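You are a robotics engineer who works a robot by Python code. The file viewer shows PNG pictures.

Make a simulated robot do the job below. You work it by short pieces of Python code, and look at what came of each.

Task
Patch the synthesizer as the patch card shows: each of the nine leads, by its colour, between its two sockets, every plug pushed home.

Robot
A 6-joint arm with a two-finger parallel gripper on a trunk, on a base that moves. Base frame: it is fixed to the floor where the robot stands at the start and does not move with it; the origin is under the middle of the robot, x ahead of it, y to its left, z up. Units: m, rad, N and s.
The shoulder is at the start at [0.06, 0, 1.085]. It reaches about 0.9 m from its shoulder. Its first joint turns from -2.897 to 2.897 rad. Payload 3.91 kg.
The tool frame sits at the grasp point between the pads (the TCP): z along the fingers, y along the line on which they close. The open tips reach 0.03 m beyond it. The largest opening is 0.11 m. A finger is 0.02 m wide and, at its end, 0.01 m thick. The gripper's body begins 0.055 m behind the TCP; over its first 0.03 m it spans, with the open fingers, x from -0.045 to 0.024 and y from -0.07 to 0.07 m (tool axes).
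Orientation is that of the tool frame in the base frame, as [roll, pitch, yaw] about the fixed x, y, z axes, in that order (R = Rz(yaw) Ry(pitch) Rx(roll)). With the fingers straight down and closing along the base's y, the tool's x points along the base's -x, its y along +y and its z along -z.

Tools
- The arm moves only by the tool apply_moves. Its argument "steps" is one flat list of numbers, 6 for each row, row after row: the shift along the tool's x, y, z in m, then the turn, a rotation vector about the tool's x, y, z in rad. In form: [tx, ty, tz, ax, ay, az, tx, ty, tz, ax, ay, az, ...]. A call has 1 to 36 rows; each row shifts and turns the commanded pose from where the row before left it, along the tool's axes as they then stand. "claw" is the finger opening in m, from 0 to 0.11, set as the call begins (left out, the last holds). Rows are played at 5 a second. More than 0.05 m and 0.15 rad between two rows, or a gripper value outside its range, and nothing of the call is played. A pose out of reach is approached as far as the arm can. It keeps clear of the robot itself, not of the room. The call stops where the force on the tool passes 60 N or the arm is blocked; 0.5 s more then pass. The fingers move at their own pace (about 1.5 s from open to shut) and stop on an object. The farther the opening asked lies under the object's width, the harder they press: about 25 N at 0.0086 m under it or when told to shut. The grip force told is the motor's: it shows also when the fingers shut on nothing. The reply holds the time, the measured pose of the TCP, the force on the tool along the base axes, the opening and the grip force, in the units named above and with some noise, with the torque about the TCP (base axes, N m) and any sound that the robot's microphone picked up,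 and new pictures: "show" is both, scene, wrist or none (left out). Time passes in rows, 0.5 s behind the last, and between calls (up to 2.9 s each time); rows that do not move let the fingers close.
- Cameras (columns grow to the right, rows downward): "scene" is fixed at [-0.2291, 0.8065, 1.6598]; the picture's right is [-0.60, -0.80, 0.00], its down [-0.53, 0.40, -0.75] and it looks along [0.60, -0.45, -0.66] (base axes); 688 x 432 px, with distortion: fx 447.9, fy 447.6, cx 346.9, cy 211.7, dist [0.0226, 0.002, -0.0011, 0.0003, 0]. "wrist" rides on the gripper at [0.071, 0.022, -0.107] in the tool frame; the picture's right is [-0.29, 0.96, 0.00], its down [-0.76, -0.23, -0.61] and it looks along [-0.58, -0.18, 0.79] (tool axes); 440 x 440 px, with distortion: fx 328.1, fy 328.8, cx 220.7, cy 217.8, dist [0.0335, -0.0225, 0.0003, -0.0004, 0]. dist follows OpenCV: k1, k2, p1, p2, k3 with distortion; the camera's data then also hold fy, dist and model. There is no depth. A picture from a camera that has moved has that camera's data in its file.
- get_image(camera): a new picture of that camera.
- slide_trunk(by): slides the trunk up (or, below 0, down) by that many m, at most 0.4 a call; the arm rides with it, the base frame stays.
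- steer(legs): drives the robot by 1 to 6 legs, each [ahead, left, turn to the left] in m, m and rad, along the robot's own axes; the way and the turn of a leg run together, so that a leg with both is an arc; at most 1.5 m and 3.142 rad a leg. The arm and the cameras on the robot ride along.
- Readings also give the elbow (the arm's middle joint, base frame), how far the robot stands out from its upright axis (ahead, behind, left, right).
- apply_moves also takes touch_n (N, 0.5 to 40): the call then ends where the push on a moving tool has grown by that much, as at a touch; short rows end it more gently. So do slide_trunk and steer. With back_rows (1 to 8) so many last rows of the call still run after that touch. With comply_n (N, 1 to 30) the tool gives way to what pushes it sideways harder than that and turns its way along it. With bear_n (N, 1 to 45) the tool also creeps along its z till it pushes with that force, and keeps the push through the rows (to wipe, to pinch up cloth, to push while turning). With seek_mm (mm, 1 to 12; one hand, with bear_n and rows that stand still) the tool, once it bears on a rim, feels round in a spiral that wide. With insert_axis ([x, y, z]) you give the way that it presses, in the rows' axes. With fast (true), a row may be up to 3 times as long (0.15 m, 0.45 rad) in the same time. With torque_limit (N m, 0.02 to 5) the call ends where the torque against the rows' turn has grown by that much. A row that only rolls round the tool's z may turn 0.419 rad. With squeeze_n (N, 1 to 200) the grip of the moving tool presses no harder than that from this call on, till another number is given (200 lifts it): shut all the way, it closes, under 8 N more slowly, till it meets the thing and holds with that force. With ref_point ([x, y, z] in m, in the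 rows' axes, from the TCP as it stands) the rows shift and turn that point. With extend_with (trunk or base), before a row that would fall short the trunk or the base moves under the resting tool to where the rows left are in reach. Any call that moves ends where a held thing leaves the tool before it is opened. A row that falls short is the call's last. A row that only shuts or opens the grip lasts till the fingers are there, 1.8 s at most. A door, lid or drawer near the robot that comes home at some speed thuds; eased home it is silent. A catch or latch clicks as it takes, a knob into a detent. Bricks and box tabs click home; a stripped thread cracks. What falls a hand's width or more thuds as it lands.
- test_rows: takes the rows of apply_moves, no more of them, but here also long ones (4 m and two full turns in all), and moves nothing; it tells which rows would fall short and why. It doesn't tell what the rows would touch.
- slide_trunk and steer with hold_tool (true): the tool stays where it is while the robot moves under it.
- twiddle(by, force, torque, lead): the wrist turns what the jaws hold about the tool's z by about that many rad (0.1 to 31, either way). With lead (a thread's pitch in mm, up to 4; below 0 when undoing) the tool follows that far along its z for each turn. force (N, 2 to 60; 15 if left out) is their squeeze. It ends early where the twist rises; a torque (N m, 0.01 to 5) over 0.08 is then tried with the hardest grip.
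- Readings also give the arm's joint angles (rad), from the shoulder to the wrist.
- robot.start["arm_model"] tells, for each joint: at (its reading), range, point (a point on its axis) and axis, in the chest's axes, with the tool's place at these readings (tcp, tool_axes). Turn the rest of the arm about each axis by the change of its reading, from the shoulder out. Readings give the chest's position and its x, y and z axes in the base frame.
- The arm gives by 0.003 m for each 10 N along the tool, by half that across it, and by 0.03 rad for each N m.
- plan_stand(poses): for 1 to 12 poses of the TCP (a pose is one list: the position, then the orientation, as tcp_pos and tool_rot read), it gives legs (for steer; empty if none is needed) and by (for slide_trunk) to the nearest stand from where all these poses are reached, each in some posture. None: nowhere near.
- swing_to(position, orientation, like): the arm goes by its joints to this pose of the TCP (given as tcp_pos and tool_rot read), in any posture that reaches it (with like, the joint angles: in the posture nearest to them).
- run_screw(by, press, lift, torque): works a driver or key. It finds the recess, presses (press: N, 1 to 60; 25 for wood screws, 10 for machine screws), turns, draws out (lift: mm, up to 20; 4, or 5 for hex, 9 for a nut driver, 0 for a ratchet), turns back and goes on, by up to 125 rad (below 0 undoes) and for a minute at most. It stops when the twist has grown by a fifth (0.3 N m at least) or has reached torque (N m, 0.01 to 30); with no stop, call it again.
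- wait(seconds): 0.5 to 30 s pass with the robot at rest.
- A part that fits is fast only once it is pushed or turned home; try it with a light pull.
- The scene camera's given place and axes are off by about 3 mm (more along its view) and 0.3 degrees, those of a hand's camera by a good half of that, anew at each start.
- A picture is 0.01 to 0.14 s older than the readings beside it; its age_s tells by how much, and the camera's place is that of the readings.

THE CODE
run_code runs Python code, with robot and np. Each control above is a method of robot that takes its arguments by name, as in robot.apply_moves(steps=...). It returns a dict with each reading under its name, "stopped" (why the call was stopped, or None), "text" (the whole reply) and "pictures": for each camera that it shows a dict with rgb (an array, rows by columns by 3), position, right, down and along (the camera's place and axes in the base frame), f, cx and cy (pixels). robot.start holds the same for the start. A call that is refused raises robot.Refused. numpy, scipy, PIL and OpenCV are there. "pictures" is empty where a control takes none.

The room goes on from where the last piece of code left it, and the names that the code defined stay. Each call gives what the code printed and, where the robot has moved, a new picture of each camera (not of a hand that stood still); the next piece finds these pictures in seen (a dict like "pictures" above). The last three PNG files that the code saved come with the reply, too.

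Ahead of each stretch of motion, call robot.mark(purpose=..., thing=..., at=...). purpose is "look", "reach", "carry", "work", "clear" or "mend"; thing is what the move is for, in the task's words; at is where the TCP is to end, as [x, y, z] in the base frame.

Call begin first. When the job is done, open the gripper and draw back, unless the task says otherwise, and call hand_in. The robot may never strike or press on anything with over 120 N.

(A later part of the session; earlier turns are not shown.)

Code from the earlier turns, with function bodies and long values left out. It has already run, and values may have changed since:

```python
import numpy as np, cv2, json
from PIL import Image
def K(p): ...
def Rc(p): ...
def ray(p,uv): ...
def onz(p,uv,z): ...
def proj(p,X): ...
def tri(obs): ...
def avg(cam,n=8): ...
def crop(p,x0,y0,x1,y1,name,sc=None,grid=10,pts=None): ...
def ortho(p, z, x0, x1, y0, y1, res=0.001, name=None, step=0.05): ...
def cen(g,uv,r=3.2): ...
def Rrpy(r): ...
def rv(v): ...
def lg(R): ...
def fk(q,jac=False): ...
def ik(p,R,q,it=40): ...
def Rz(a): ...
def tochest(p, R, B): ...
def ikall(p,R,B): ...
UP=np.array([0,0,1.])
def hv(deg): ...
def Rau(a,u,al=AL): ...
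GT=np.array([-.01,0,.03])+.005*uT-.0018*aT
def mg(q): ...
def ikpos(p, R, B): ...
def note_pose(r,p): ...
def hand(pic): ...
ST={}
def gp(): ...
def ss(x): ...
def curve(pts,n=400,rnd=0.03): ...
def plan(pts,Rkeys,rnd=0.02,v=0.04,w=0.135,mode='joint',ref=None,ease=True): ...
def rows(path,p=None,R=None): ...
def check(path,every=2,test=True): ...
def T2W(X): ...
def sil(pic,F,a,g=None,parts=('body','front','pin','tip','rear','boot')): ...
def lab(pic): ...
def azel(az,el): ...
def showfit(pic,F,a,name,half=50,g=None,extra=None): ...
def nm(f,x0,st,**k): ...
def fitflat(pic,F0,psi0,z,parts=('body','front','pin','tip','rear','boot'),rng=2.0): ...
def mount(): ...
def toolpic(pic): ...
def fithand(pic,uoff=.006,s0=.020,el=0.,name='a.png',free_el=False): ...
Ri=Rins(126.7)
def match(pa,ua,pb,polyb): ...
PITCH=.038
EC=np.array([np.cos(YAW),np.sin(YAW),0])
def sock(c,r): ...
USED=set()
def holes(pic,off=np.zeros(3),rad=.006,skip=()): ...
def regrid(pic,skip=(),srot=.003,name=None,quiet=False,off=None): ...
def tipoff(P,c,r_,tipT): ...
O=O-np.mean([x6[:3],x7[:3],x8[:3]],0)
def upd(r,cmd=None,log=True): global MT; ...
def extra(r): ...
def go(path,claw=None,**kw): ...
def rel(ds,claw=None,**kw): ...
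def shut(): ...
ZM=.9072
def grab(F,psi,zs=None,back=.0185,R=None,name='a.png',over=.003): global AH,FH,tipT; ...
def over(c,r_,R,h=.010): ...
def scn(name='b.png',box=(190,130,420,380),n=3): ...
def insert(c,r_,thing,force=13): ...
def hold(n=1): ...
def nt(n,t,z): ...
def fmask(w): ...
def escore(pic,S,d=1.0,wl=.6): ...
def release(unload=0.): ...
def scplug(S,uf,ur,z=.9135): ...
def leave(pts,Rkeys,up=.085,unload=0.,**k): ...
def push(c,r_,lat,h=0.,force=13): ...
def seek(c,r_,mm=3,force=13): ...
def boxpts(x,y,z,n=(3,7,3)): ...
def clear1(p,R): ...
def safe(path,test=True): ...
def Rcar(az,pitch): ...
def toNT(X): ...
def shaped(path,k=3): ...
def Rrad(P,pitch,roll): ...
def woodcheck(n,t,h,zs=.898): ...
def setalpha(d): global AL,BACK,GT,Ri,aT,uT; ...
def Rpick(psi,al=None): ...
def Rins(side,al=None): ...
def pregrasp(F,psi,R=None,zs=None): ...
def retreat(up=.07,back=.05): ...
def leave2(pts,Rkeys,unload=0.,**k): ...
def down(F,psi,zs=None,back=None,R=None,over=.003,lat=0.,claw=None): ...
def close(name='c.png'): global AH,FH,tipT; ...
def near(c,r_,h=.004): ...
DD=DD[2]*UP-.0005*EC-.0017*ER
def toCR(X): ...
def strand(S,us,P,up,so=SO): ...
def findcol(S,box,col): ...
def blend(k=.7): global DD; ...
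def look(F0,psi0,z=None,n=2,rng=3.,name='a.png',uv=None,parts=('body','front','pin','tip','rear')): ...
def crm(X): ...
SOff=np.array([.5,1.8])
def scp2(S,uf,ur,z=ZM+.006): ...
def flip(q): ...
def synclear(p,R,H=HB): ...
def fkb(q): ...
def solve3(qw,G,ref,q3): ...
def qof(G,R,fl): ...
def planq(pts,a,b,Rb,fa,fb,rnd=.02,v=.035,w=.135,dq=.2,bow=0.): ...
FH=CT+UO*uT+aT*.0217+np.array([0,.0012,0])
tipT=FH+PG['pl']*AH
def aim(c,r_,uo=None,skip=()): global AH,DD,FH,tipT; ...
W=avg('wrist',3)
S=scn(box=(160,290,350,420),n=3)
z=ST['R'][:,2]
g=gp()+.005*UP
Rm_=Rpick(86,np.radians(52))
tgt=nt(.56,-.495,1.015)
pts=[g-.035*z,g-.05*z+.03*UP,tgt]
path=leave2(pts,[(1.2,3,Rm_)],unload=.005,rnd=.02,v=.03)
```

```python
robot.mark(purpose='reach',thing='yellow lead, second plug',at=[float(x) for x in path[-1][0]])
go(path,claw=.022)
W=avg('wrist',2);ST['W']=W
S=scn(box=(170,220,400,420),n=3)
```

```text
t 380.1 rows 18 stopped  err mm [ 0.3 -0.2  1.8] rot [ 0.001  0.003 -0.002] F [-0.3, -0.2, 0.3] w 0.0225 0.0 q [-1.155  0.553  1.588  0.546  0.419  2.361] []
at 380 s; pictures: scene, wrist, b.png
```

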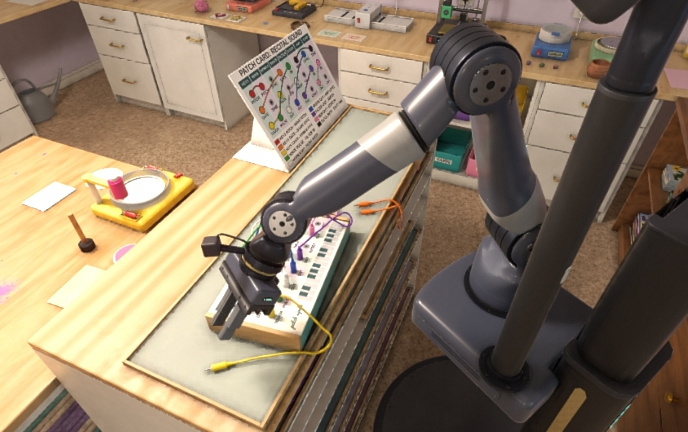

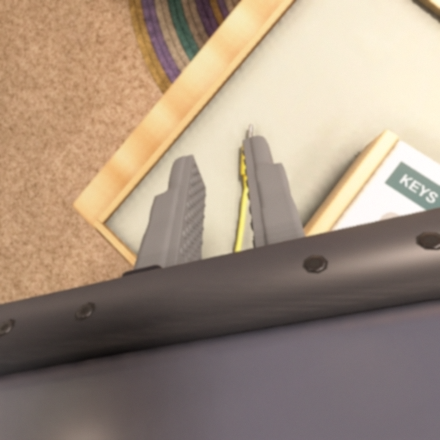

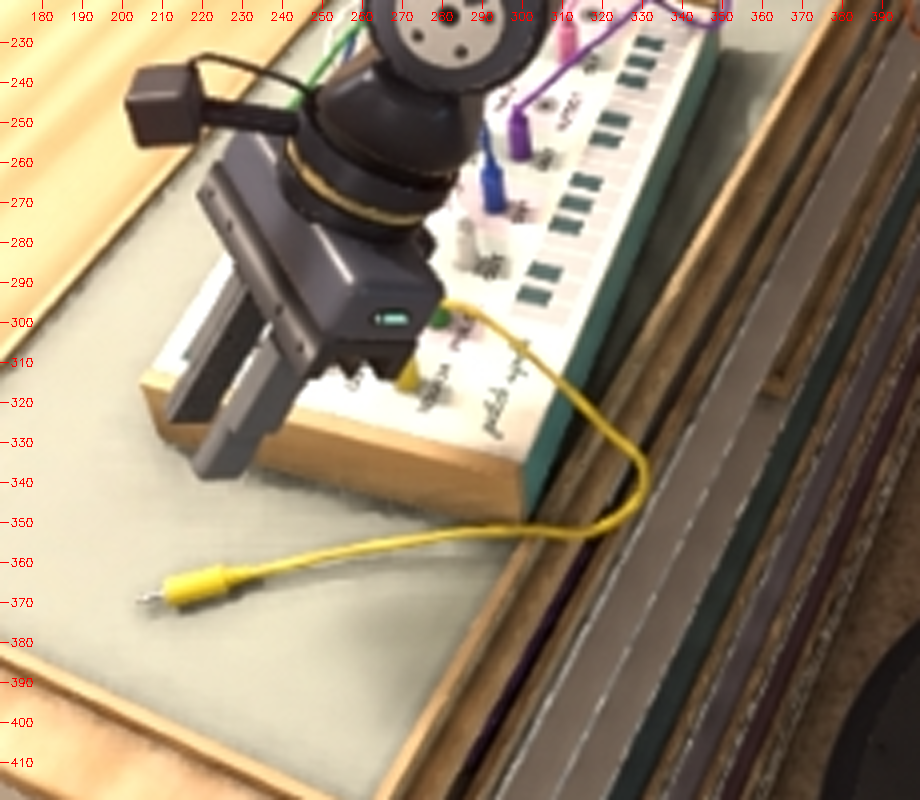

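```python
Y2,p2=scp2(S,(211.5,367.8),(225,364.7))
p,R=ST['pm'],ST['Rm']
im=cv2.resize(S['rgb'][220:350,190:310],None,fx=8,fy=8,interpolation=cv2.INTER_CUBIC)
def box(x0,x1,y0,y1,z0,z1,col):
    V=np.array([[x,y,z] for x in(x0,x1) for y in(y0,y1) for z in(z0,z1)]);U=(proj(S,V@R.T+p)+SOff-[190,220]+.5)*8
    for i in range(8):
        for j in range(i+1,8):
            if bin(i^j).count('1')==1: cv2.line(im,tuple(int(v) for v in U[i]),tuple(int(v) for v in U[j]),col,1)
box(-.045,.024,-.07,.07,-.085,-.055,(0,255,255));box(-.01,.01,-.021,-.011,-.055,.03,(255,0,0));box(-.024,.024,-.07,.07,-.12,-.055,(255,0,255))
Image.fromarray(im).save('a.png')
for al in (35,40,45,50,55,57):
    setalpha(al);row=[]
    for h in (p2+5,p2,p2-6,p2-12):
        R_=Rpick(h);G=Y2-BACK*hv(p2);G[2]=.9135;row.append(round(synclear(G-R_@GT,R_)*1e3))
    R_=Rpick(p2);print(al,row,ikpos(G-R_@GT,R_,ST['B']).round(2))
setalpha(57)
```

```text
plug [0.259 0.747 0.913] [ 0.593 -0.523  0.913] [-0.112  0.002  0.913] 68 0.024
35 [-26, -26, -26, -26] [-1.27  0.83  1.75 -2.96  0.4  -0.11]
40 [-19, -19, -19, -19] [-1.26  0.81  1.72 -2.89  0.26 -0.19]
45 [-11, -11, -11, -11] [-1.26  0.79  1.67 -2.64  0.12 -0.44]
50 [-4, -4, -4, -4] [-1.26  0.78  1.62 -0.84  0.07 -2.24]
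55 [3, 3, 3, 3] [-1.25  0.79  1.56 -0.22  0.19 -2.86]
57 [6, 6, 6, 6] [-1.25  0.79  1.53 -0.16  0.25 -2.92]
at 380 s; pictures: a.png
```

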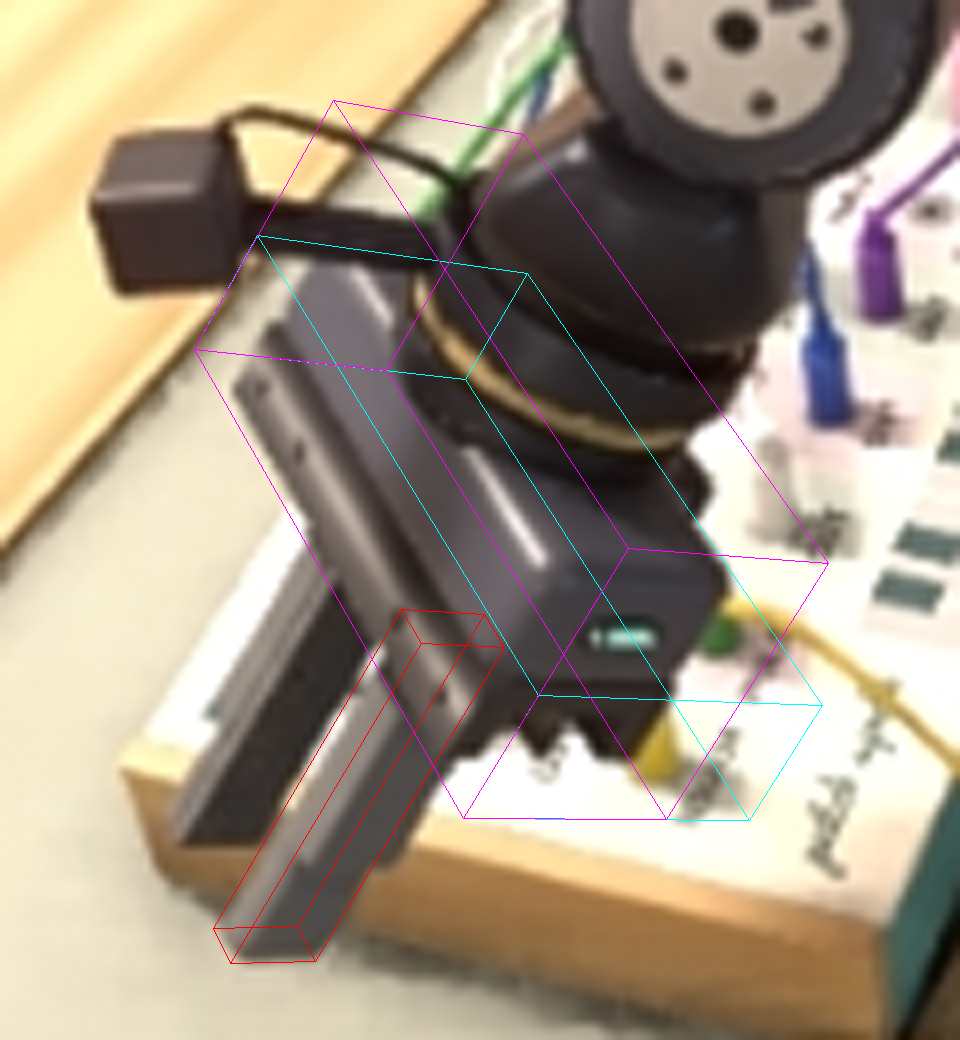

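```python
HB=np.array([[x,y,z] for x in np.linspace(-.025,.025,6) for y in np.linspace(-.06,.06,13) for z in np.linspace(-.055,-.105,6)]+[[x,y,z] for x in (-.046,-.035) for y in np.linspace(-.03,.03,7) for z in np.linspace(-.055,-.135,9)])
for al in (45,48,50,52,54):
    setalpha(al)
    for h in (60,74,78):
        R_=Rpick(h);G=Y2-BACK*hv(p2);G[2]=.9135;print(al,h,round(synclear(G-R_@GT,R_)*1e3),ikpos(G-R_@GT,R_,ST['B']).round(2),ikpos(G+.03*UP-R_@GT,R_,ST['B']).round(2)[3:])
    e=over(2,1,Ri) if 0 else sock(2,1)+.022*UP;print('   insert',ikpos(e-Ri@GT,Ri,ST['B']).round(2))
setalpha(57)
```

```text
45 60 -11 [-1.31  0.8   1.66 -1.98  0.2  -0.97] [-1.62  0.18 -1.34]
45 74 -11 [-1.22  0.79  1.67  2.67  0.12  0.42] [2.1  0.06 0.99]
45 78 -11 [-1.19  0.79  1.67  2.23  0.15  0.78] [1.75 0.12 1.27]
   insert [-1.24  0.96  1.1  -0.62  1.59  2.33]
48 60 -7 [-1.3   0.79  1.63 -1.53  0.17 -1.42] [-1.14  0.19 -1.81]
48 74 -7 [-1.22  0.79  1.64  1.86  0.05  1.22] [0.71 0.08 2.38]
48 78 -7 [-1.2   0.79  1.63  1.63  0.11  1.39] [1.04 0.13 1.98]
   insert [-1.26  0.99  1.08 -0.65  1.63  2.34]
50 60 -4 [-1.3   0.79  1.61 -1.19  0.17 -1.76] [-0.88  0.21 -2.08]
50 74 -4 [-1.22  0.78  1.62  0.81  0.06  2.27] [0.38 0.12 2.71]
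50 78 -4 [-1.2   0.79  1.61  1.12  0.12  1.9 ] [0.71 0.16 2.31]
   insert [-1.26  1.01  1.07 -0.68  1.65  2.35]
52 60 -1 [-1.3   0.79  1.58 -0.9   0.19 -2.06] [-0.67  0.24 -2.29]
52 74 -1 [-1.22  0.78  1.59  0.4   0.11  2.68] [0.25 0.18 2.84]
52 78 -1 [-1.2   0.79  1.59  0.74  0.15  2.28] [0.51 0.21 2.52]
   insert [-1.27  1.02  1.06 -0.7   1.68  2.35]
54 60 2 [-1.29  0.79  1.56 -0.68  0.23 -2.28] [-0.53  0.29 -2.43]
54 74 2 [-1.22  0.79  1.57  0.25  0.16  2.84] [0.18 0.23 2.91]
54 78 2 [-1.2   0.79  1.57  0.51  0.19  2.51] [0.38 0.25 2.64]
   insert [-1.28  1.04  1.04 -0.72  1.7   2.36]
at 380 s; pictures: none, as the robot has not moved
```

```python
HM=np.r_[np.array([[x,y,z] for x in (-.025,0,.025) for y in np.linspace(-.06,.06,7) for z in (-.055,-.08,-.105)]),np.array([[x,y,z] for x in (-.046,-.035) for y in (-.024,0,.024) for z in (-.073,-.088,-.105)]),
   np.array([[.045*np.cos(a),.045*np.sin(a),z] for a in np.arange(0,6.28,.785) for z in (-.105,-.125,-.15,-.18,-.215,-.25)]),np.array([[x,y,z] for x in (.06,.098) for y in (.003,.045) for z in (-.095,-.135)])]
setalpha(52)
Rp=Rpick(76);G=Y2-BACK*hv(p2);G[2]=ZM+.005;pre=G-.008*Rp[:,2]+.015*UP
path=plan([pre+.03*UP,pre],[(0,1.5,Rp,'slerp')],v=.025,rnd=.02)
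safe(path);print('at grip',(clear1(G-Rp@GT,Rp)[0]*1e3).round(0))
robot.mark(purpose='reach',thing='yellow lead, second plug',at=[float(x) for x in path[-1][0]])
go(path)
F,psi=look(Y2,p2,rng=6.)
```

```text
rows 5 clear table,synth,plugs,card mm [ 71.  30.  16. 520.] at [4 4 4 4] | min elbow 1.59 min j6 0.16 max j6 0.39 max|j5| 0.54 max|j7| 2.63 step 0.14
every row is in reach
at grip [ 50.   9.  12. 518.]
t 381.5 rows 5 stopped  err mm [ 1.7 -1.  -0. ] rot [ 0.003 -0.001  0.001] F [-0.4, 0.8, 0.6] w 0.0225 0.0 q [-1.206  0.733  1.607  0.503  0.157  2.548] []
plug [0.2588 0.7467 0.9122] [ 0.592 -0.523  0.912] 69.1 score 3.66 shift [-0.5  0.7 -0. ]
at 382 s; pictures: scene, wrist, a.png
```

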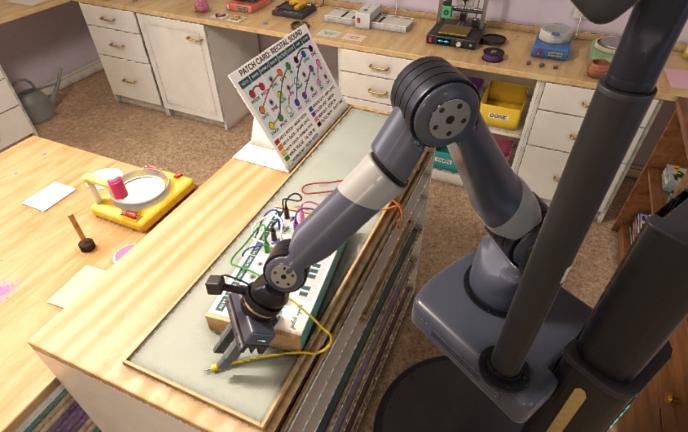

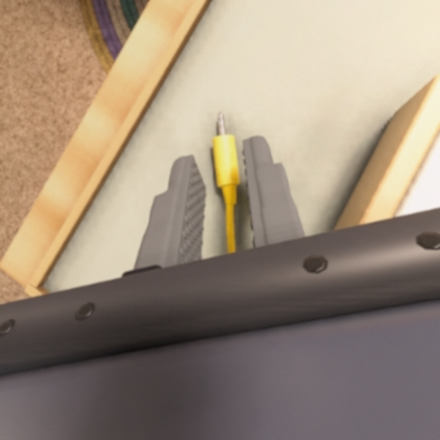

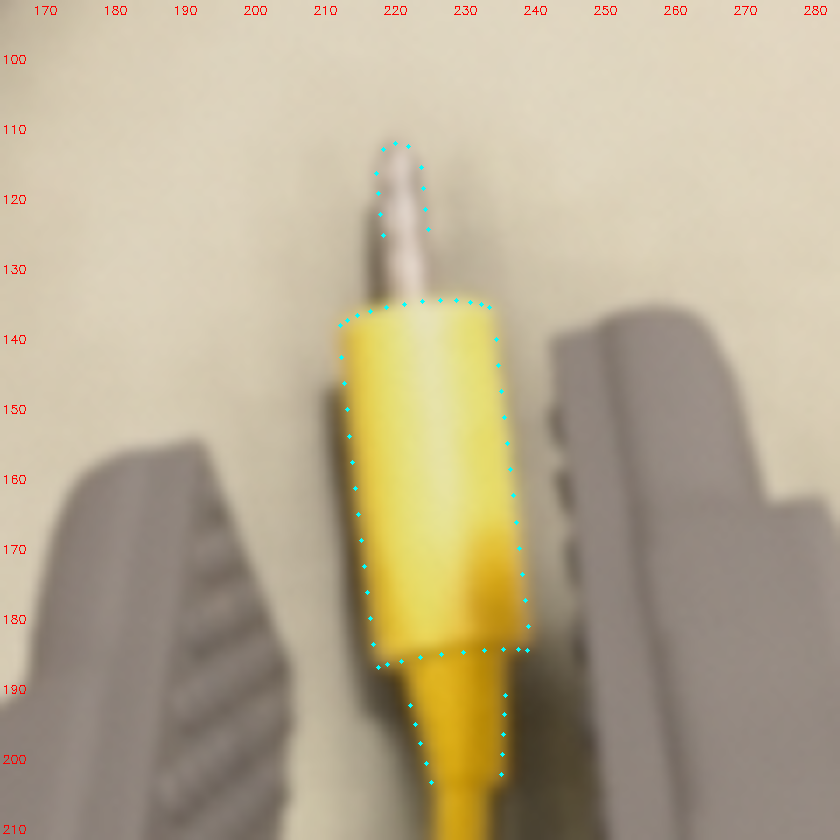

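```python
st,z=down(F,psi,R=Rp,back=.023,lat=.0006)
if st and z<.916: close()
```

```text
t 383.6 rows 10 stopped stopped in row 8: the force on the tool changed by as much a err mm [0.3 0.9 4. ] rot [-0.     0.001  0.001] F [0.1, -0.3, -0.6] w 0.0225 0.1 q [-1.211  0.785  1.59   0.611  0.129  2.442] []
grip z 0.913
t 384.1 rows 1 stopped  err mm [-0.4  0.2  0.3] rot [-0.001 -0.001  0.001] F [0.0, -0.6, -0.7] w 0.0109 24.9 q [-1.211  0.785  1.588  0.593  0.129  2.461] []
in hand: s,y,yaw [20.34  1.01 -0.88] score 3.39 tip px [209.9 113. ]
at 384 s; pictures: scene, wrist, c.png
```

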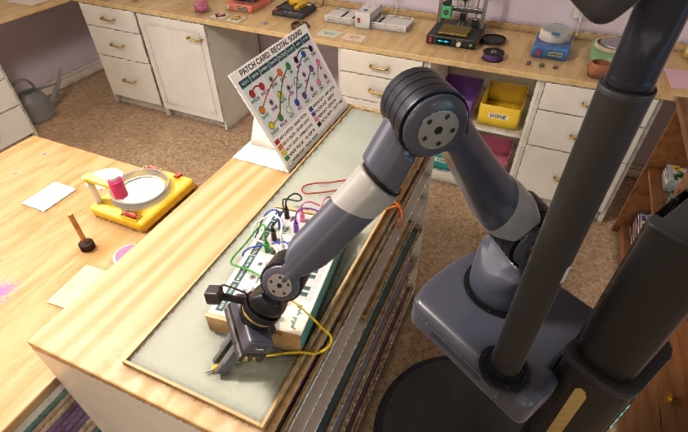

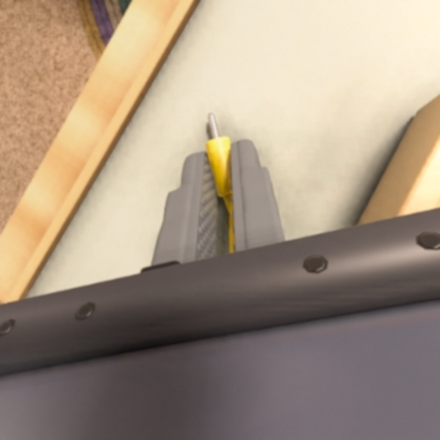

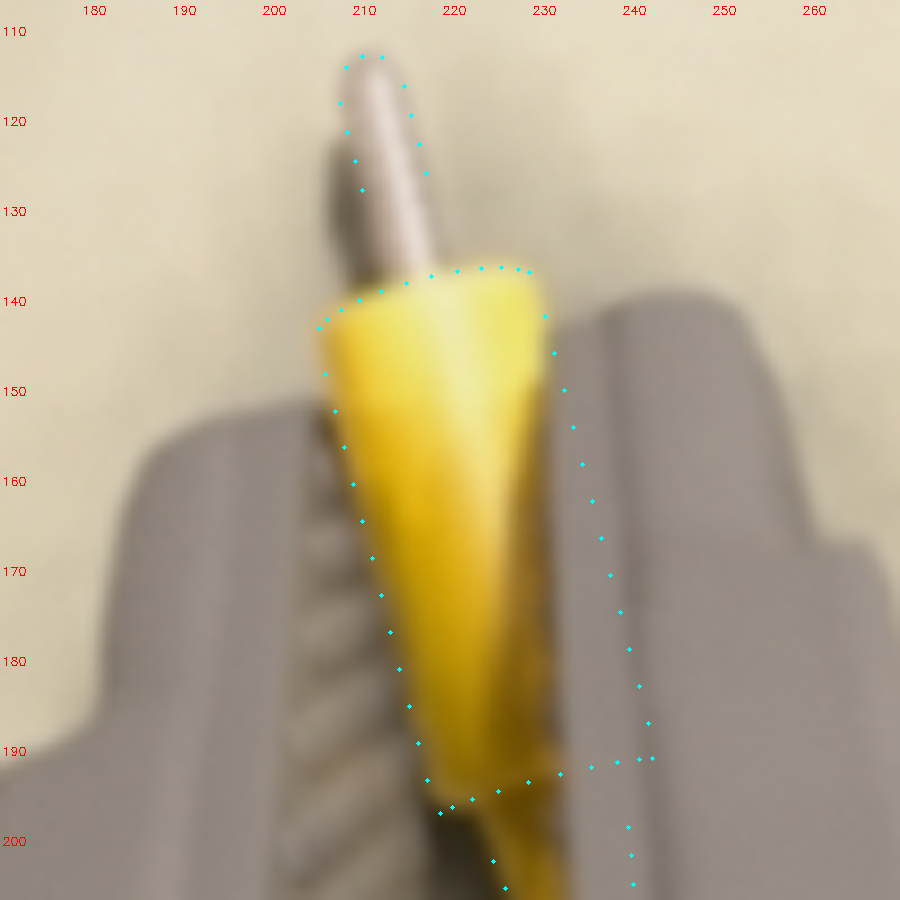

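```python
S=scn(box=(210,220,310,320),n=4)
P=ST['P'];crop(P,240,40,440,200,'a.png',grid=10)
strand(S,[(265,278),(255,274),(245,270),(236,266)],P,[(259,160),(300,141),(340,121),(380,100),(400,88),(425,62)])
g=gp();e=over(2,1,Ri,h=.008)
pts=[g+.05*UP,nt(.575,-.485,1.025),nt(.575,-.38,1.06),e+.035*UP,e]
path=plan(pts,[(.7,3.8,Ri)],rnd=.025,v=.032)
safe(path)
for i,(p,R) in list(enumerate(path))[::2]:
    G=p+R@GT;print(i,toNT(G),ikpos(p,R,ST['B']).round(2),(clear1(p,R)[0]*1e3).round(0))
p,R=path[-1];print('seated',(clear1(p-.022*UP,R)[0]*1e3).round(0))
```

```text
(265, 278) [1.606 1.019 0.978] res 0.5
(255, 274) [1.832 0.324 0.972] res 0.6
(245, 270) [ 2.062 -0.393  0.966] res 0.6
(236, 266) [ 2.392 -1.14   0.956] res 0.4
rows 18 clear table,synth,plugs,card mm [ 66.  25.  14. 494.] at [ 0  0  0 17] | min elbow 0.95 min j6 0.16 max j6 1.79 max|j5| 0.7 max|j7| 2.69 step 0.17
every row is in reach
0 [ 0.575 -0.509  0.928] [-1.21  0.75  1.59  0.47  0.16  2.58] [ 66.  25.  14. 521.]
2 [ 0.575 -0.502  0.975] [-1.19  0.67  1.5   0.26  0.43  2.66] [117.  79.  52. 530.]
4 [ 0.575 -0.491  1.004] [-1.18  0.66  1.35  0.14  0.75  2.58] [151. 114.  92. 538.]
6 [ 0.575 -0.474  1.023] [-1.2   0.69  1.21  0.01  1.03  2.49] [176. 136. 114. 544.]
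8 [ 0.575 -0.452  1.035] [-1.22  0.73  1.09 -0.12  1.27  2.41] [191. 152. 126. 548.]
10 [ 0.575 -0.427  1.044] [-1.25  0.79  1.   -0.28  1.48  2.33] [190. 153. 133. 550.]
12 [ 0.575 -0.399  1.051] [-1.28  0.84  0.96 -0.45  1.64  2.28] [184. 144. 123. 546.]
14 [ 0.577 -0.366  1.047] [-1.3   0.91  0.96 -0.63  1.76  2.26] [141. 123.  95. 530.]
16 [ 0.58  -0.335  1.007] [-1.27  0.98  1.04 -0.7   1.73  2.31] [ 82.  59.  41. 498.]
seated [ 49.  41.   8. 490.]
at 384 s; pictures: scene, wrist, b.png, a.png
```

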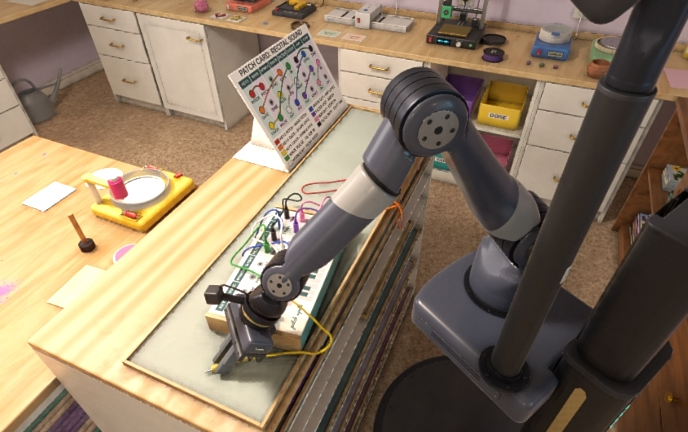

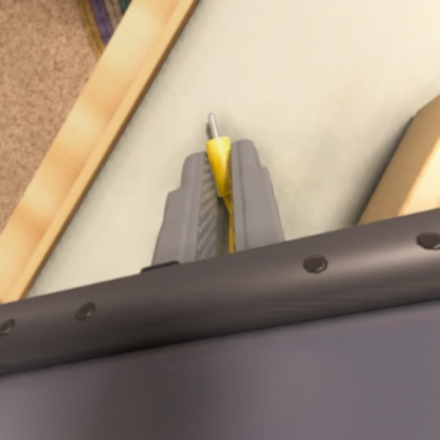

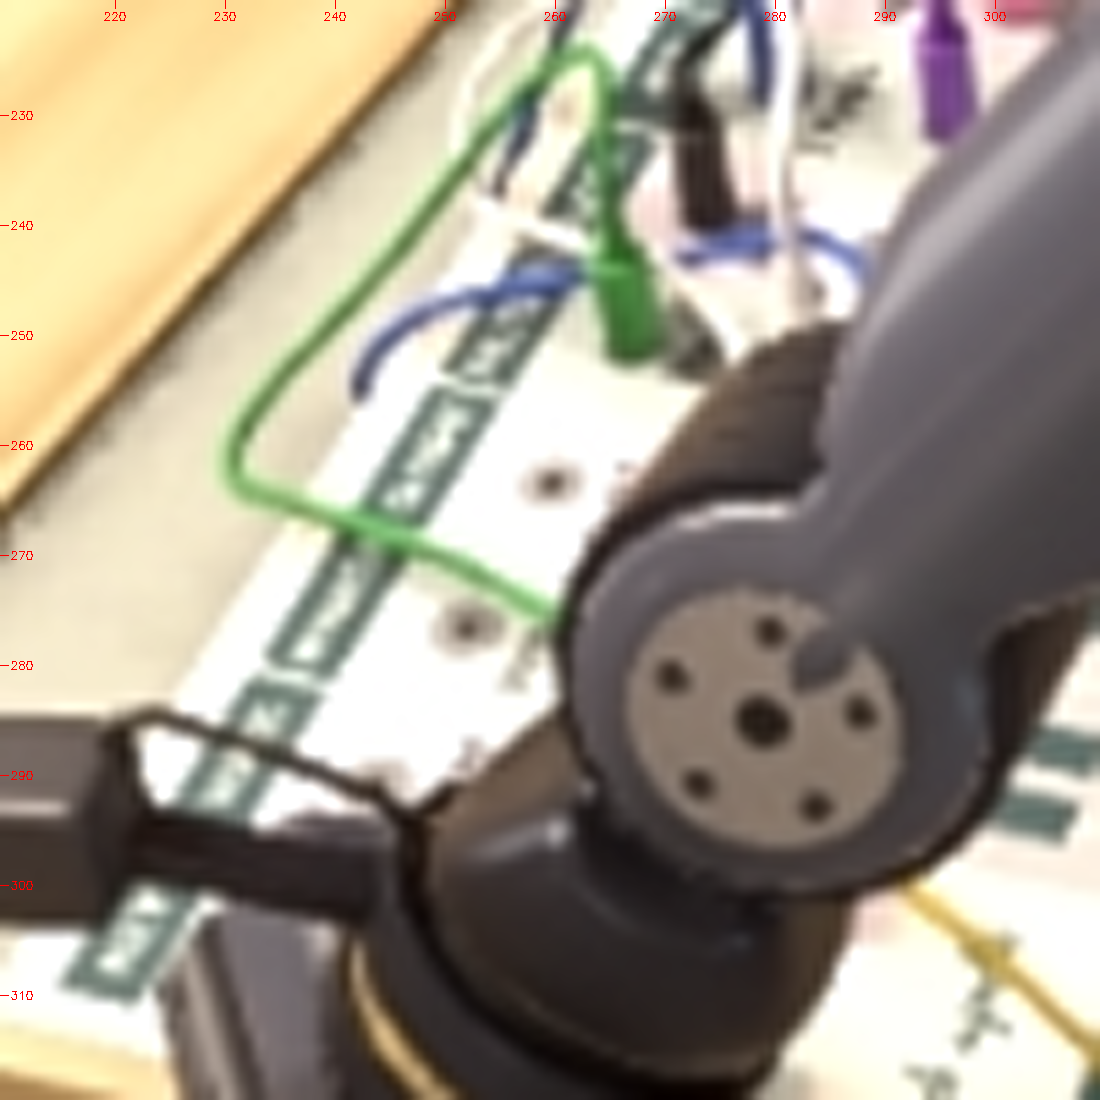

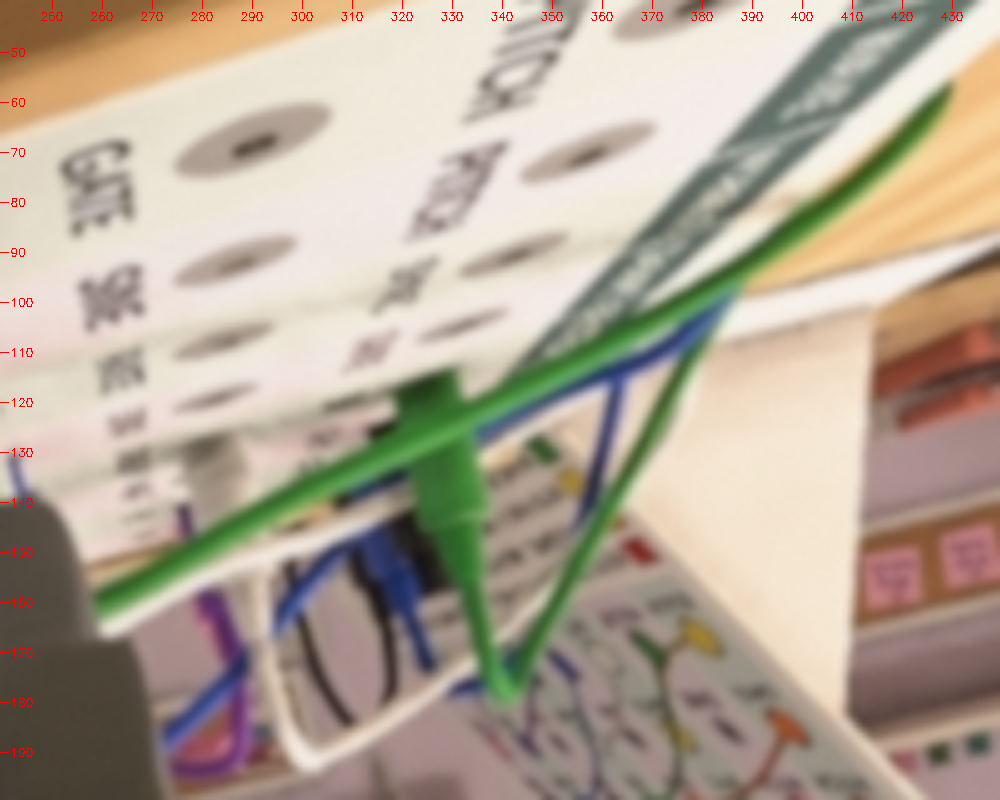

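```python
e1=over(1.0,1,Ri,h=.005);e=over(2,1,Ri,h=.0045)
pts=[g+.05*UP,nt(.575,-.485,1.025),nt(.573,-.41,1.045),e1+.02*UP-.004*EC,e1]
path=plan(pts,[(.7,3.7,Ri)],rnd=.015,v=.03)
path+=[(path[-1][0]+(e-e1)*f,Ri) for f in (.15,.4,.65,.88,1.)]
safe(path)
robot.mark(purpose='carry',thing='yellow lead, second plug',at=[float(x) for x in path[-1][0]])
go(path)
_regrid=regrid
def regrid(pic,skip=(),**k):
    try: return _regrid(pic,skip=skip,**k)
    except Exception as ex: print('no sockets found, readings only');return pic,np.zeros(6)
aim(2,1);blend(1.)
```

```text
rows 23 clear table,synth,plugs,card mm [ 65.  24.  14. 494.] at [ 0  0  0 22] | min elbow 0.84 min j6 0.16 max j6 1.85 max|j5| 0.7 max|j7| 2.69 step 0.16
every row is in reach
t 389.8 rows 23 stopped  err mm [-0.9 -1.1  2.1] rot [ 0.001  0.004 -0.005] F [0.2, 0.9, 0.0] w 0.0106 24.8 q [-1.269  0.988  1.052 -0.695  1.705  2.328] []
grid {(1, 0): 0.12, (1, 1): 0.16, (2, 0): 0.08, (2, 1): 0.17, (3, 0): 0.07} shift mm [ 1.12  0.06 -1.69] rot [-0.003  -0.0014 -0.0013]
in hand: s,y,yaw [20.17  1.08 -0.33] score 3.47 tip px [210.7 113.1]
tip - socket (right,front,up) mm [0.62 0.16 5.77] axis [0.001 0.009]
use [ 0.39 -0.74  5.77]
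at 390 s; pictures: scene, wrist, a.png
```

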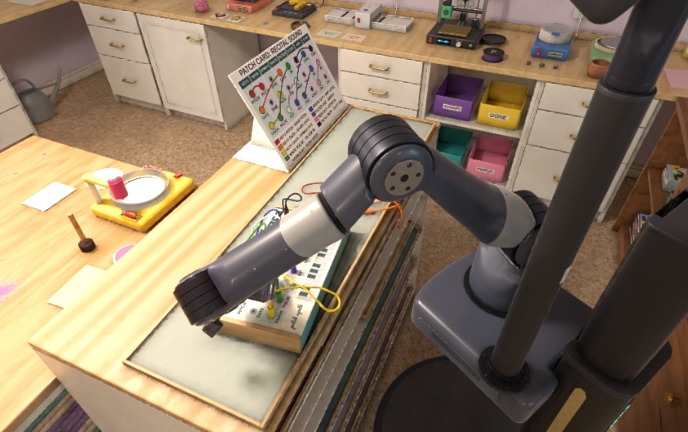

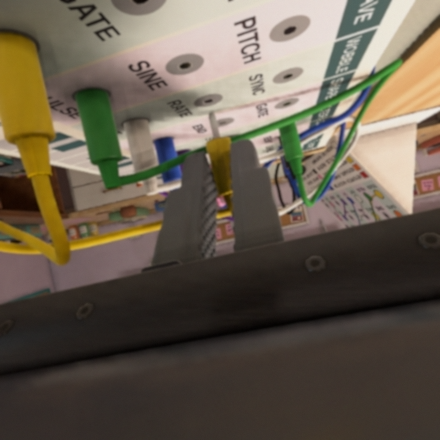

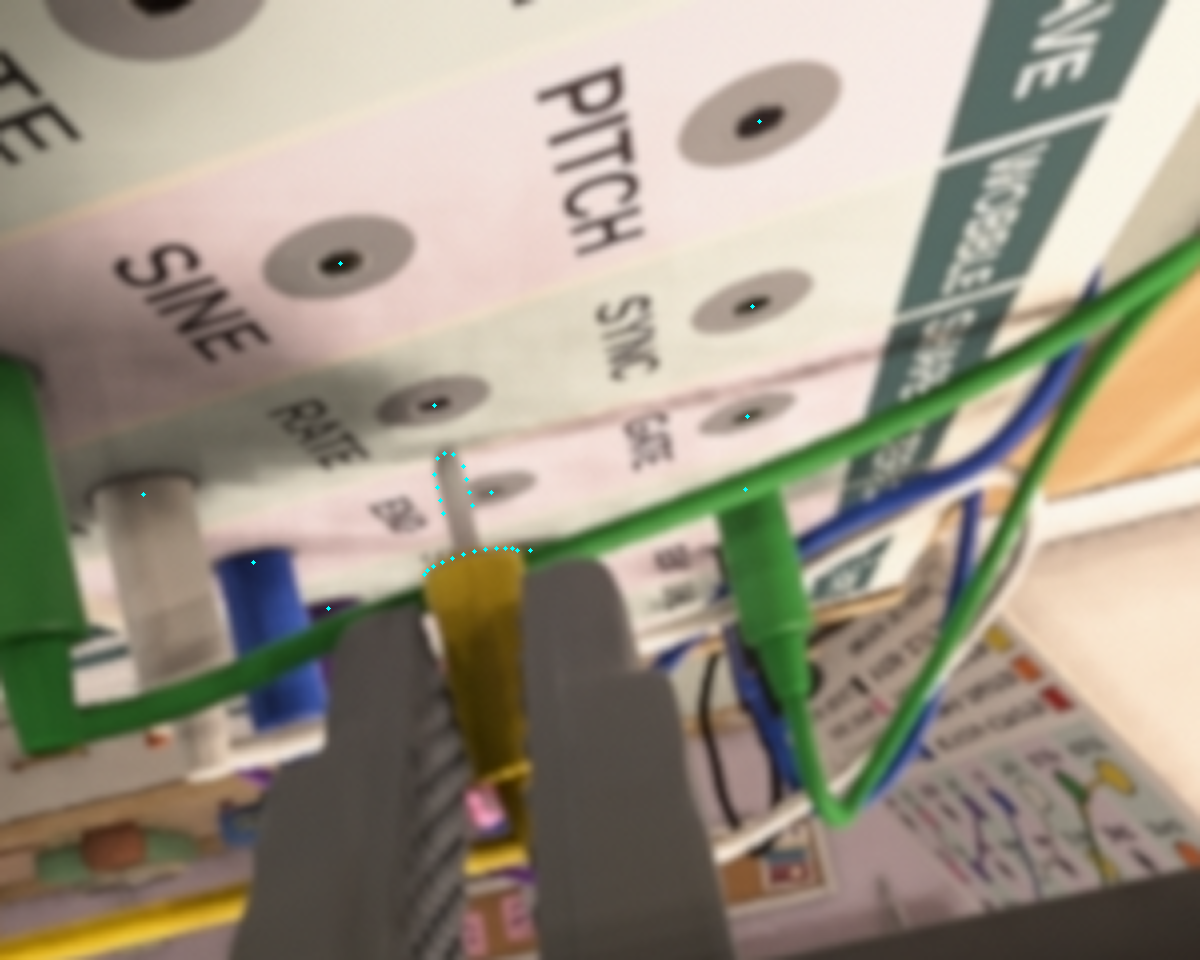

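```python
P=ST['P'];crop(P,100,80,320,200,'a.png',grid=10,sc=5)
p,R=hand(P);face=p+R@FH;print('face',toCR(face))
def onc(P,uv,c):
    d=ray(P,uv);o=np.array(P['position']);return o+d*((c*PITCH-(o-O)@EC)/(d@EC))
for uv in [(150,174),(170,165),(185,156),(203,149),(219,143.5),(236,138),(260,129),(290,118),(340,99)]:
    print(uv,[tuple(map(float,toCR(onc(P,uv,c)))) for c in (1.8,2.0,2.1,2.2,2.3,2.45)])
print('shadow',[tuple(map(float,toCR(onz(P,uv,.9525)))) for uv in [(205,114),(230,110),(260,103),(290,95),(320,88)]])
S=scn(box=(210,220,350,330),n=3)
```

```text
face [2.016 1.001 0.972]
(150, 174) [(1.8, 1.884, 0.98), (2.0, 1.96, 0.979), (2.1, 1.998, 0.978), (2.2, 2.035, 0.977), (2.3, 2.073, 0.976), (2.45, 2.13, 0.975)]
(170, 165) [(1.8, 1.608, 0.979), (2.0, 1.669, 0.977), (2.1, 1.7, 0.976), (2.2, 1.731, 0.975), (2.3, 1.761, 0.974), (2.45, 1.808, 0.973)]
(185, 156) [(1.8, 1.399, 0.977), (2.0, 1.449, 0.975), (2.1, 1.474, 0.974), (2.2, 1.5, 0.973), (2.3, 1.525, 0.972), (2.45, 1.563, 0.971)]
(203, 149) [(1.8, 1.163, 0.976), (2.0, 1.201, 0.974), (2.1, 1.22, 0.973), (2.2, 1.239, 0.972), (2.3, 1.259, 0.971), (2.45, 1.287, 0.97)]
(219, 143.5) [(1.8, 0.959, 0.975), (2.0, 0.987, 0.973), (2.1, 1.001, 0.973), (2.2, 1.015, 0.972), (2.3, 1.029, 0.971), (2.45, 1.05, 0.969)]
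(236, 138) [(1.8, 0.749, 0.975), (2.0, 0.765, 0.973), (2.1, 0.774, 0.972), (2.2, 0.782, 0.971), (2.3, 0.79, 0.97), (2.45, 0.803, 0.969)]
(260, 129) [(1.8, 0.455, 0.974), (2.0, 0.456, 0.972), (2.1, 0.457, 0.971), (2.2, 0.458, 0.97), (2.3, 0.458, 0.969), (2.45, 0.46, 0.968)]
(290, 118) [(1.8, 0.1, 0.973), (2.0, 0.083, 0.971), (2.1, 0.075, 0.97), (2.2, 0.066, 0.969), (2.3, 0.058, 0.968), (2.45, 0.045, 0.967)]
(340, 99) [(1.8, -0.463, 0.971), (2.0, -0.51, 0.969), (2.1, -0.533, 0.968), (2.2, -0.556, 0.967), (2.3, -0.579, 0.966), (2.45, -0.614, 0.964)]
shadow [(2.414, 1.142, 0.952), (2.55, 0.804, 0.952), (2.632, 0.379, 0.952), (2.674, -0.045, 0.952), (2.757, -0.465, 0.952)]
at 390 s; pictures: a.png, b.png
```

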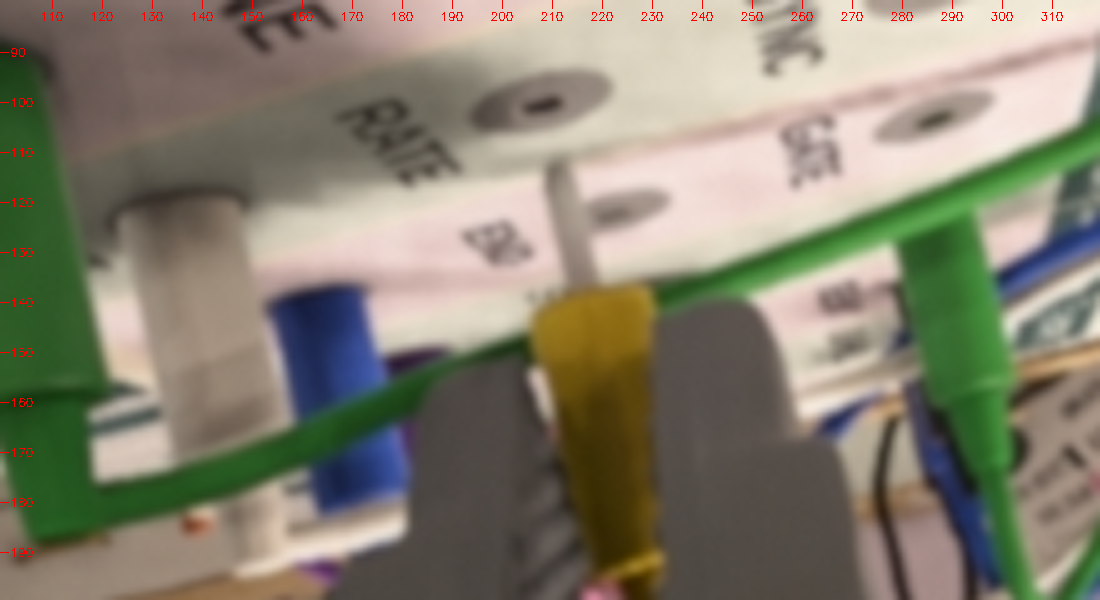

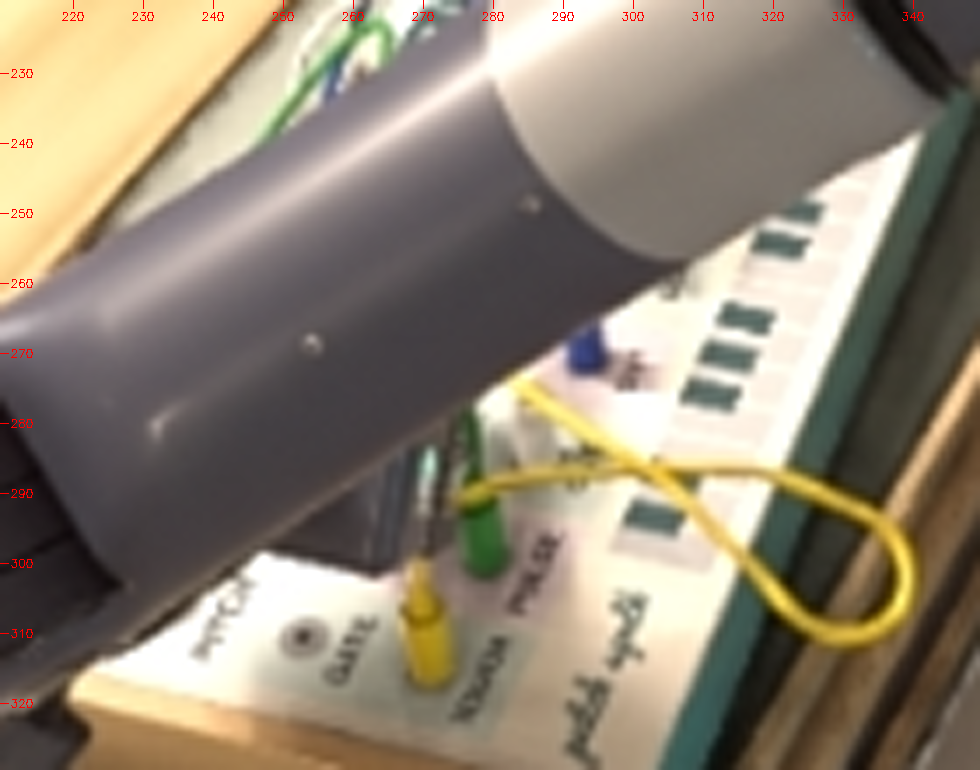

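```python
for side in (105,100,95,90):
    R_=Rins(side);p_=sock(2,1)+.005*UP-R_@tipT;c,q=clear1(p_,R_);c2,q2=clear1(p_-.019*UP,R_);print(side,q.round(2),q2.round(2),(c2*1e3).round(0))
```

```text
105 [-1.19  1.13  0.78 -0.54  1.97  2.48] [-1.19  1.16  0.78 -0.53  1.95  2.5 ] [ 49.  19.  23. 463.]
100 [-1.17  1.16  0.72 -0.5   2.03  2.52] [-1.17  1.19  0.72 -0.49  2.    2.54] [ 49.  23.  29. 456.]
95 [-1.15  1.19  0.66 -0.46  2.09  2.57] [-1.15  1.21  0.66 -0.45  2.06  2.58] [ 49.  17.  34. 449.]
90 [-1.12  1.22  0.6  -0.42  2.14  2.62] [-1.12  1.24  0.61 -0.41  2.11  2.63] [ 49.  15.  39. 442.]
at 390 s; pictures: none, as the robot has not moved
```

```python
R2=Rins(106);t0=ST['p']+ST['R']@tipT;t1=t0-DD+.0042*UP
path=plan([(t0+t1)/2+.003*EC,t1],[(0,2,R2,'slerp')],ref=tipT,rnd=.002,v=.01,w=.11)
safe(path)
robot.mark(purpose='carry',thing='yellow lead, second plug',at=[float(x) for x in path[-1][0]])
go(path);aim(2,1);blend(1.)
P=ST['P'];crop(P,120,70,320,200,'b.png',grid=10,sc=5)
```

```text
rows 5 clear table,synth,plugs,card mm [ 67.  31.  27. 468.] at [4 4 0 4] | min elbow 0.79 min j6 1.74 max j6 1.96 max|j5| 0.68 max|j7| 2.47 step 0.07
every row is in reach
t 391.3 rows 5 stopped  err mm [ 0.1 -0.4 -0.2] rot [-0.     0.003 -0.001] F [0.1, -0.1, 0.2] w 0.0106 25.0 q [-1.194  1.124  0.791 -0.545  1.96   2.47 ] []
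grid {(0, 1): 0.15, (1, 0): 0.07, (1, 1): 1.04, (2, 0): 0.21, (3, 0): 0.15, (3, 1): 0.12} shift mm [ 1.02  1.68 -1.67] rot [-0.0021 -0.0028 -0.0011]
in hand: s,y,yaw [20.09  0.54  0.63] score 3.77 tip px [210.8 113.2]
tip - socket (right,front,up) mm [-0.28 -0.41  2.93] axis [ 0.006 -0.008]
use [-0.54 -0.48  2.93]
at 391 s; pictures: scene, wrist, a.png, b.png
```

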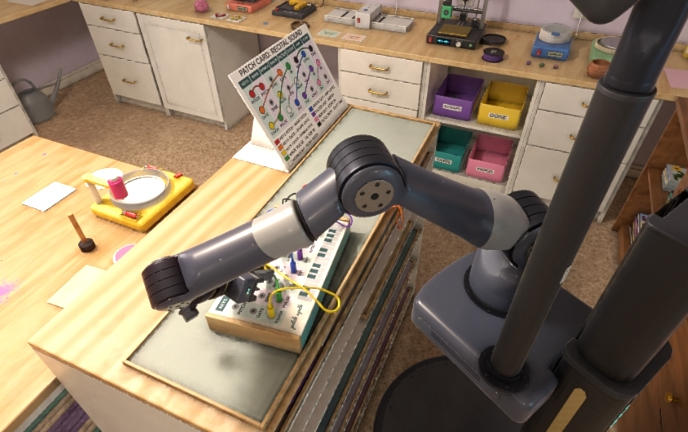

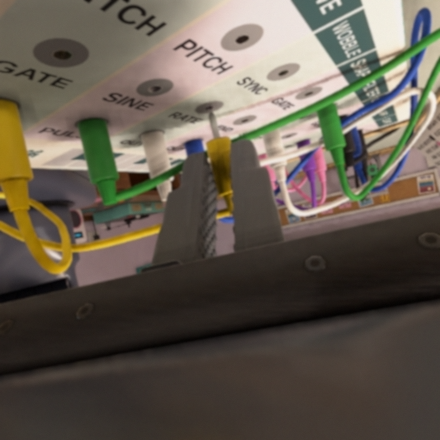

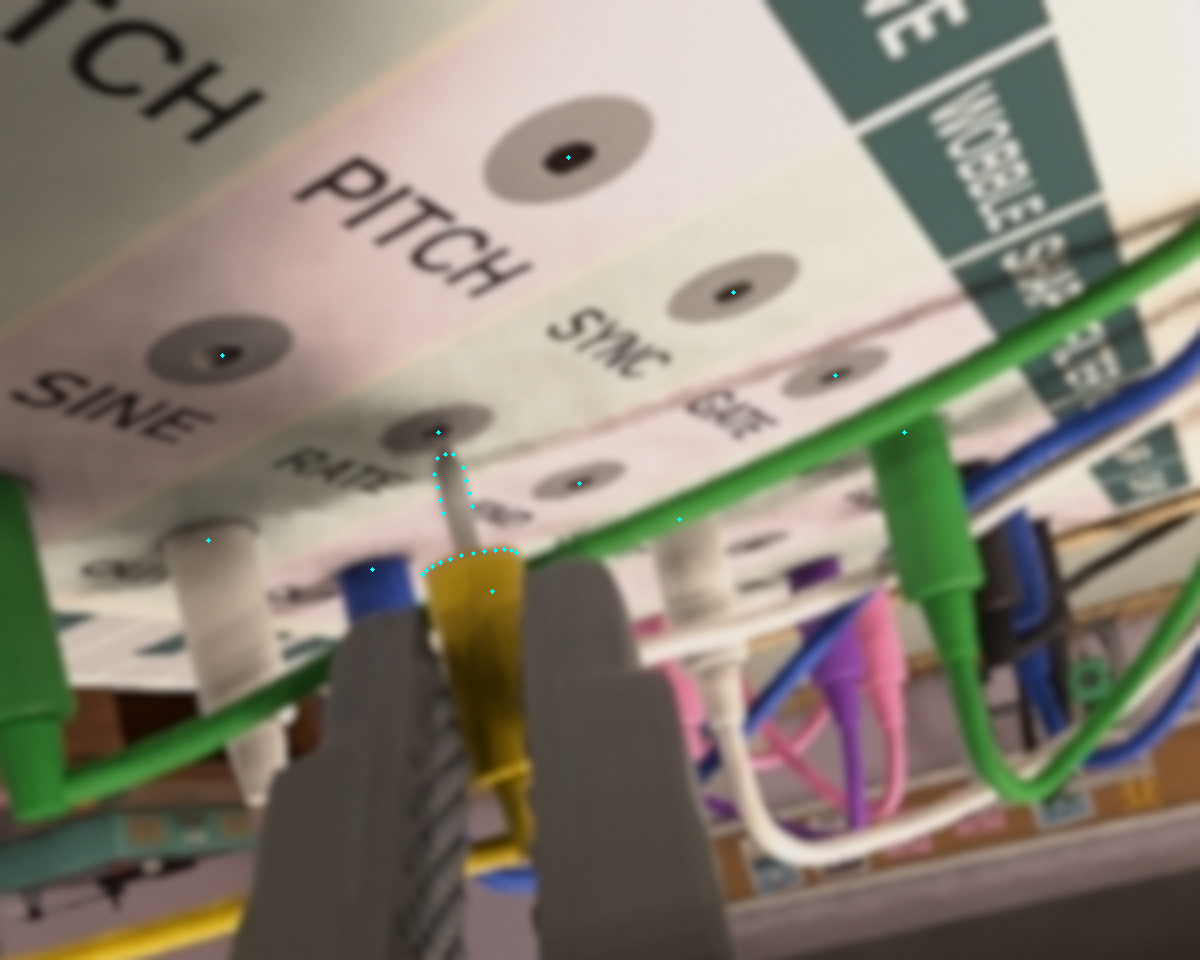

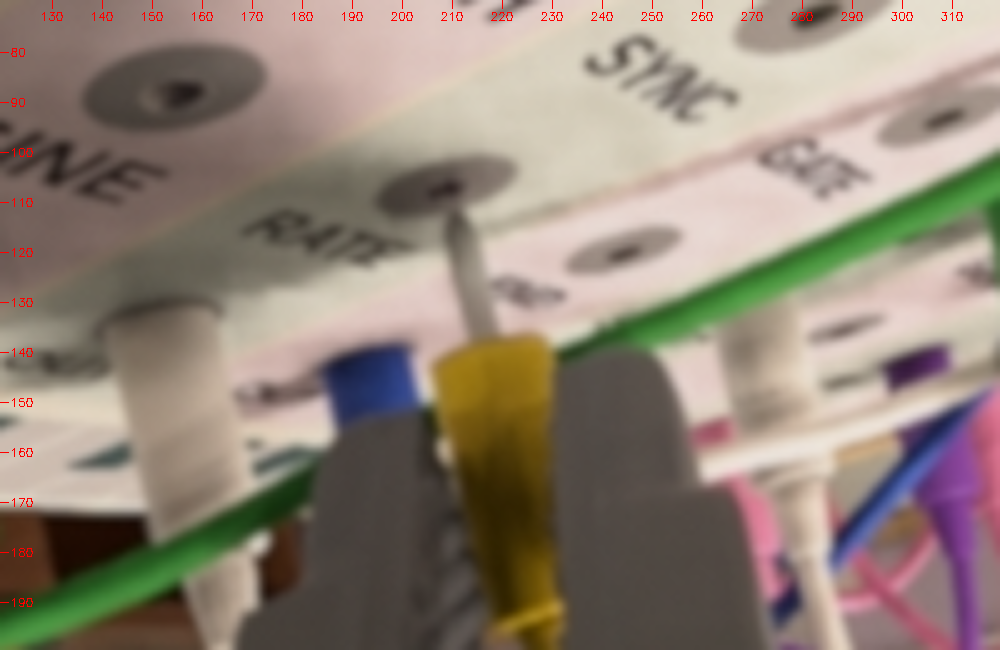

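```python
r=insert(2,1,'yellow lead, plug into WOBBLE RATE')
S=scn(box=(330,150,430,240),n=3)
```

```text
t 394.9 rows 15 stopped stopped in row 15: the force on the tool changed by as much  err mm [-0.5  1.3  6.6] rot [-0.001 -0.005 -0.001] F [-0.4, 0.7, 2.2] w 0.0106 25.6 q [-1.196  1.147  0.796 -0.543  1.936  2.492] ['heard: snap']
grid {(0, 0): 0.11, (0, 1): 0.06, (1, 0): 0.16, (2, 0): 0.16} shift mm [ 1.76  1.02 -0.87] rot [-0.0006 -0.0012 -0.0025]
tip - socket (right,front,up) mm [ -1.07  -0.56 -13.32] axis [ 0.008 -0.014]
SNAP (2, 1)
at 395 s; pictures: scene, wrist, a.png, b.png
```

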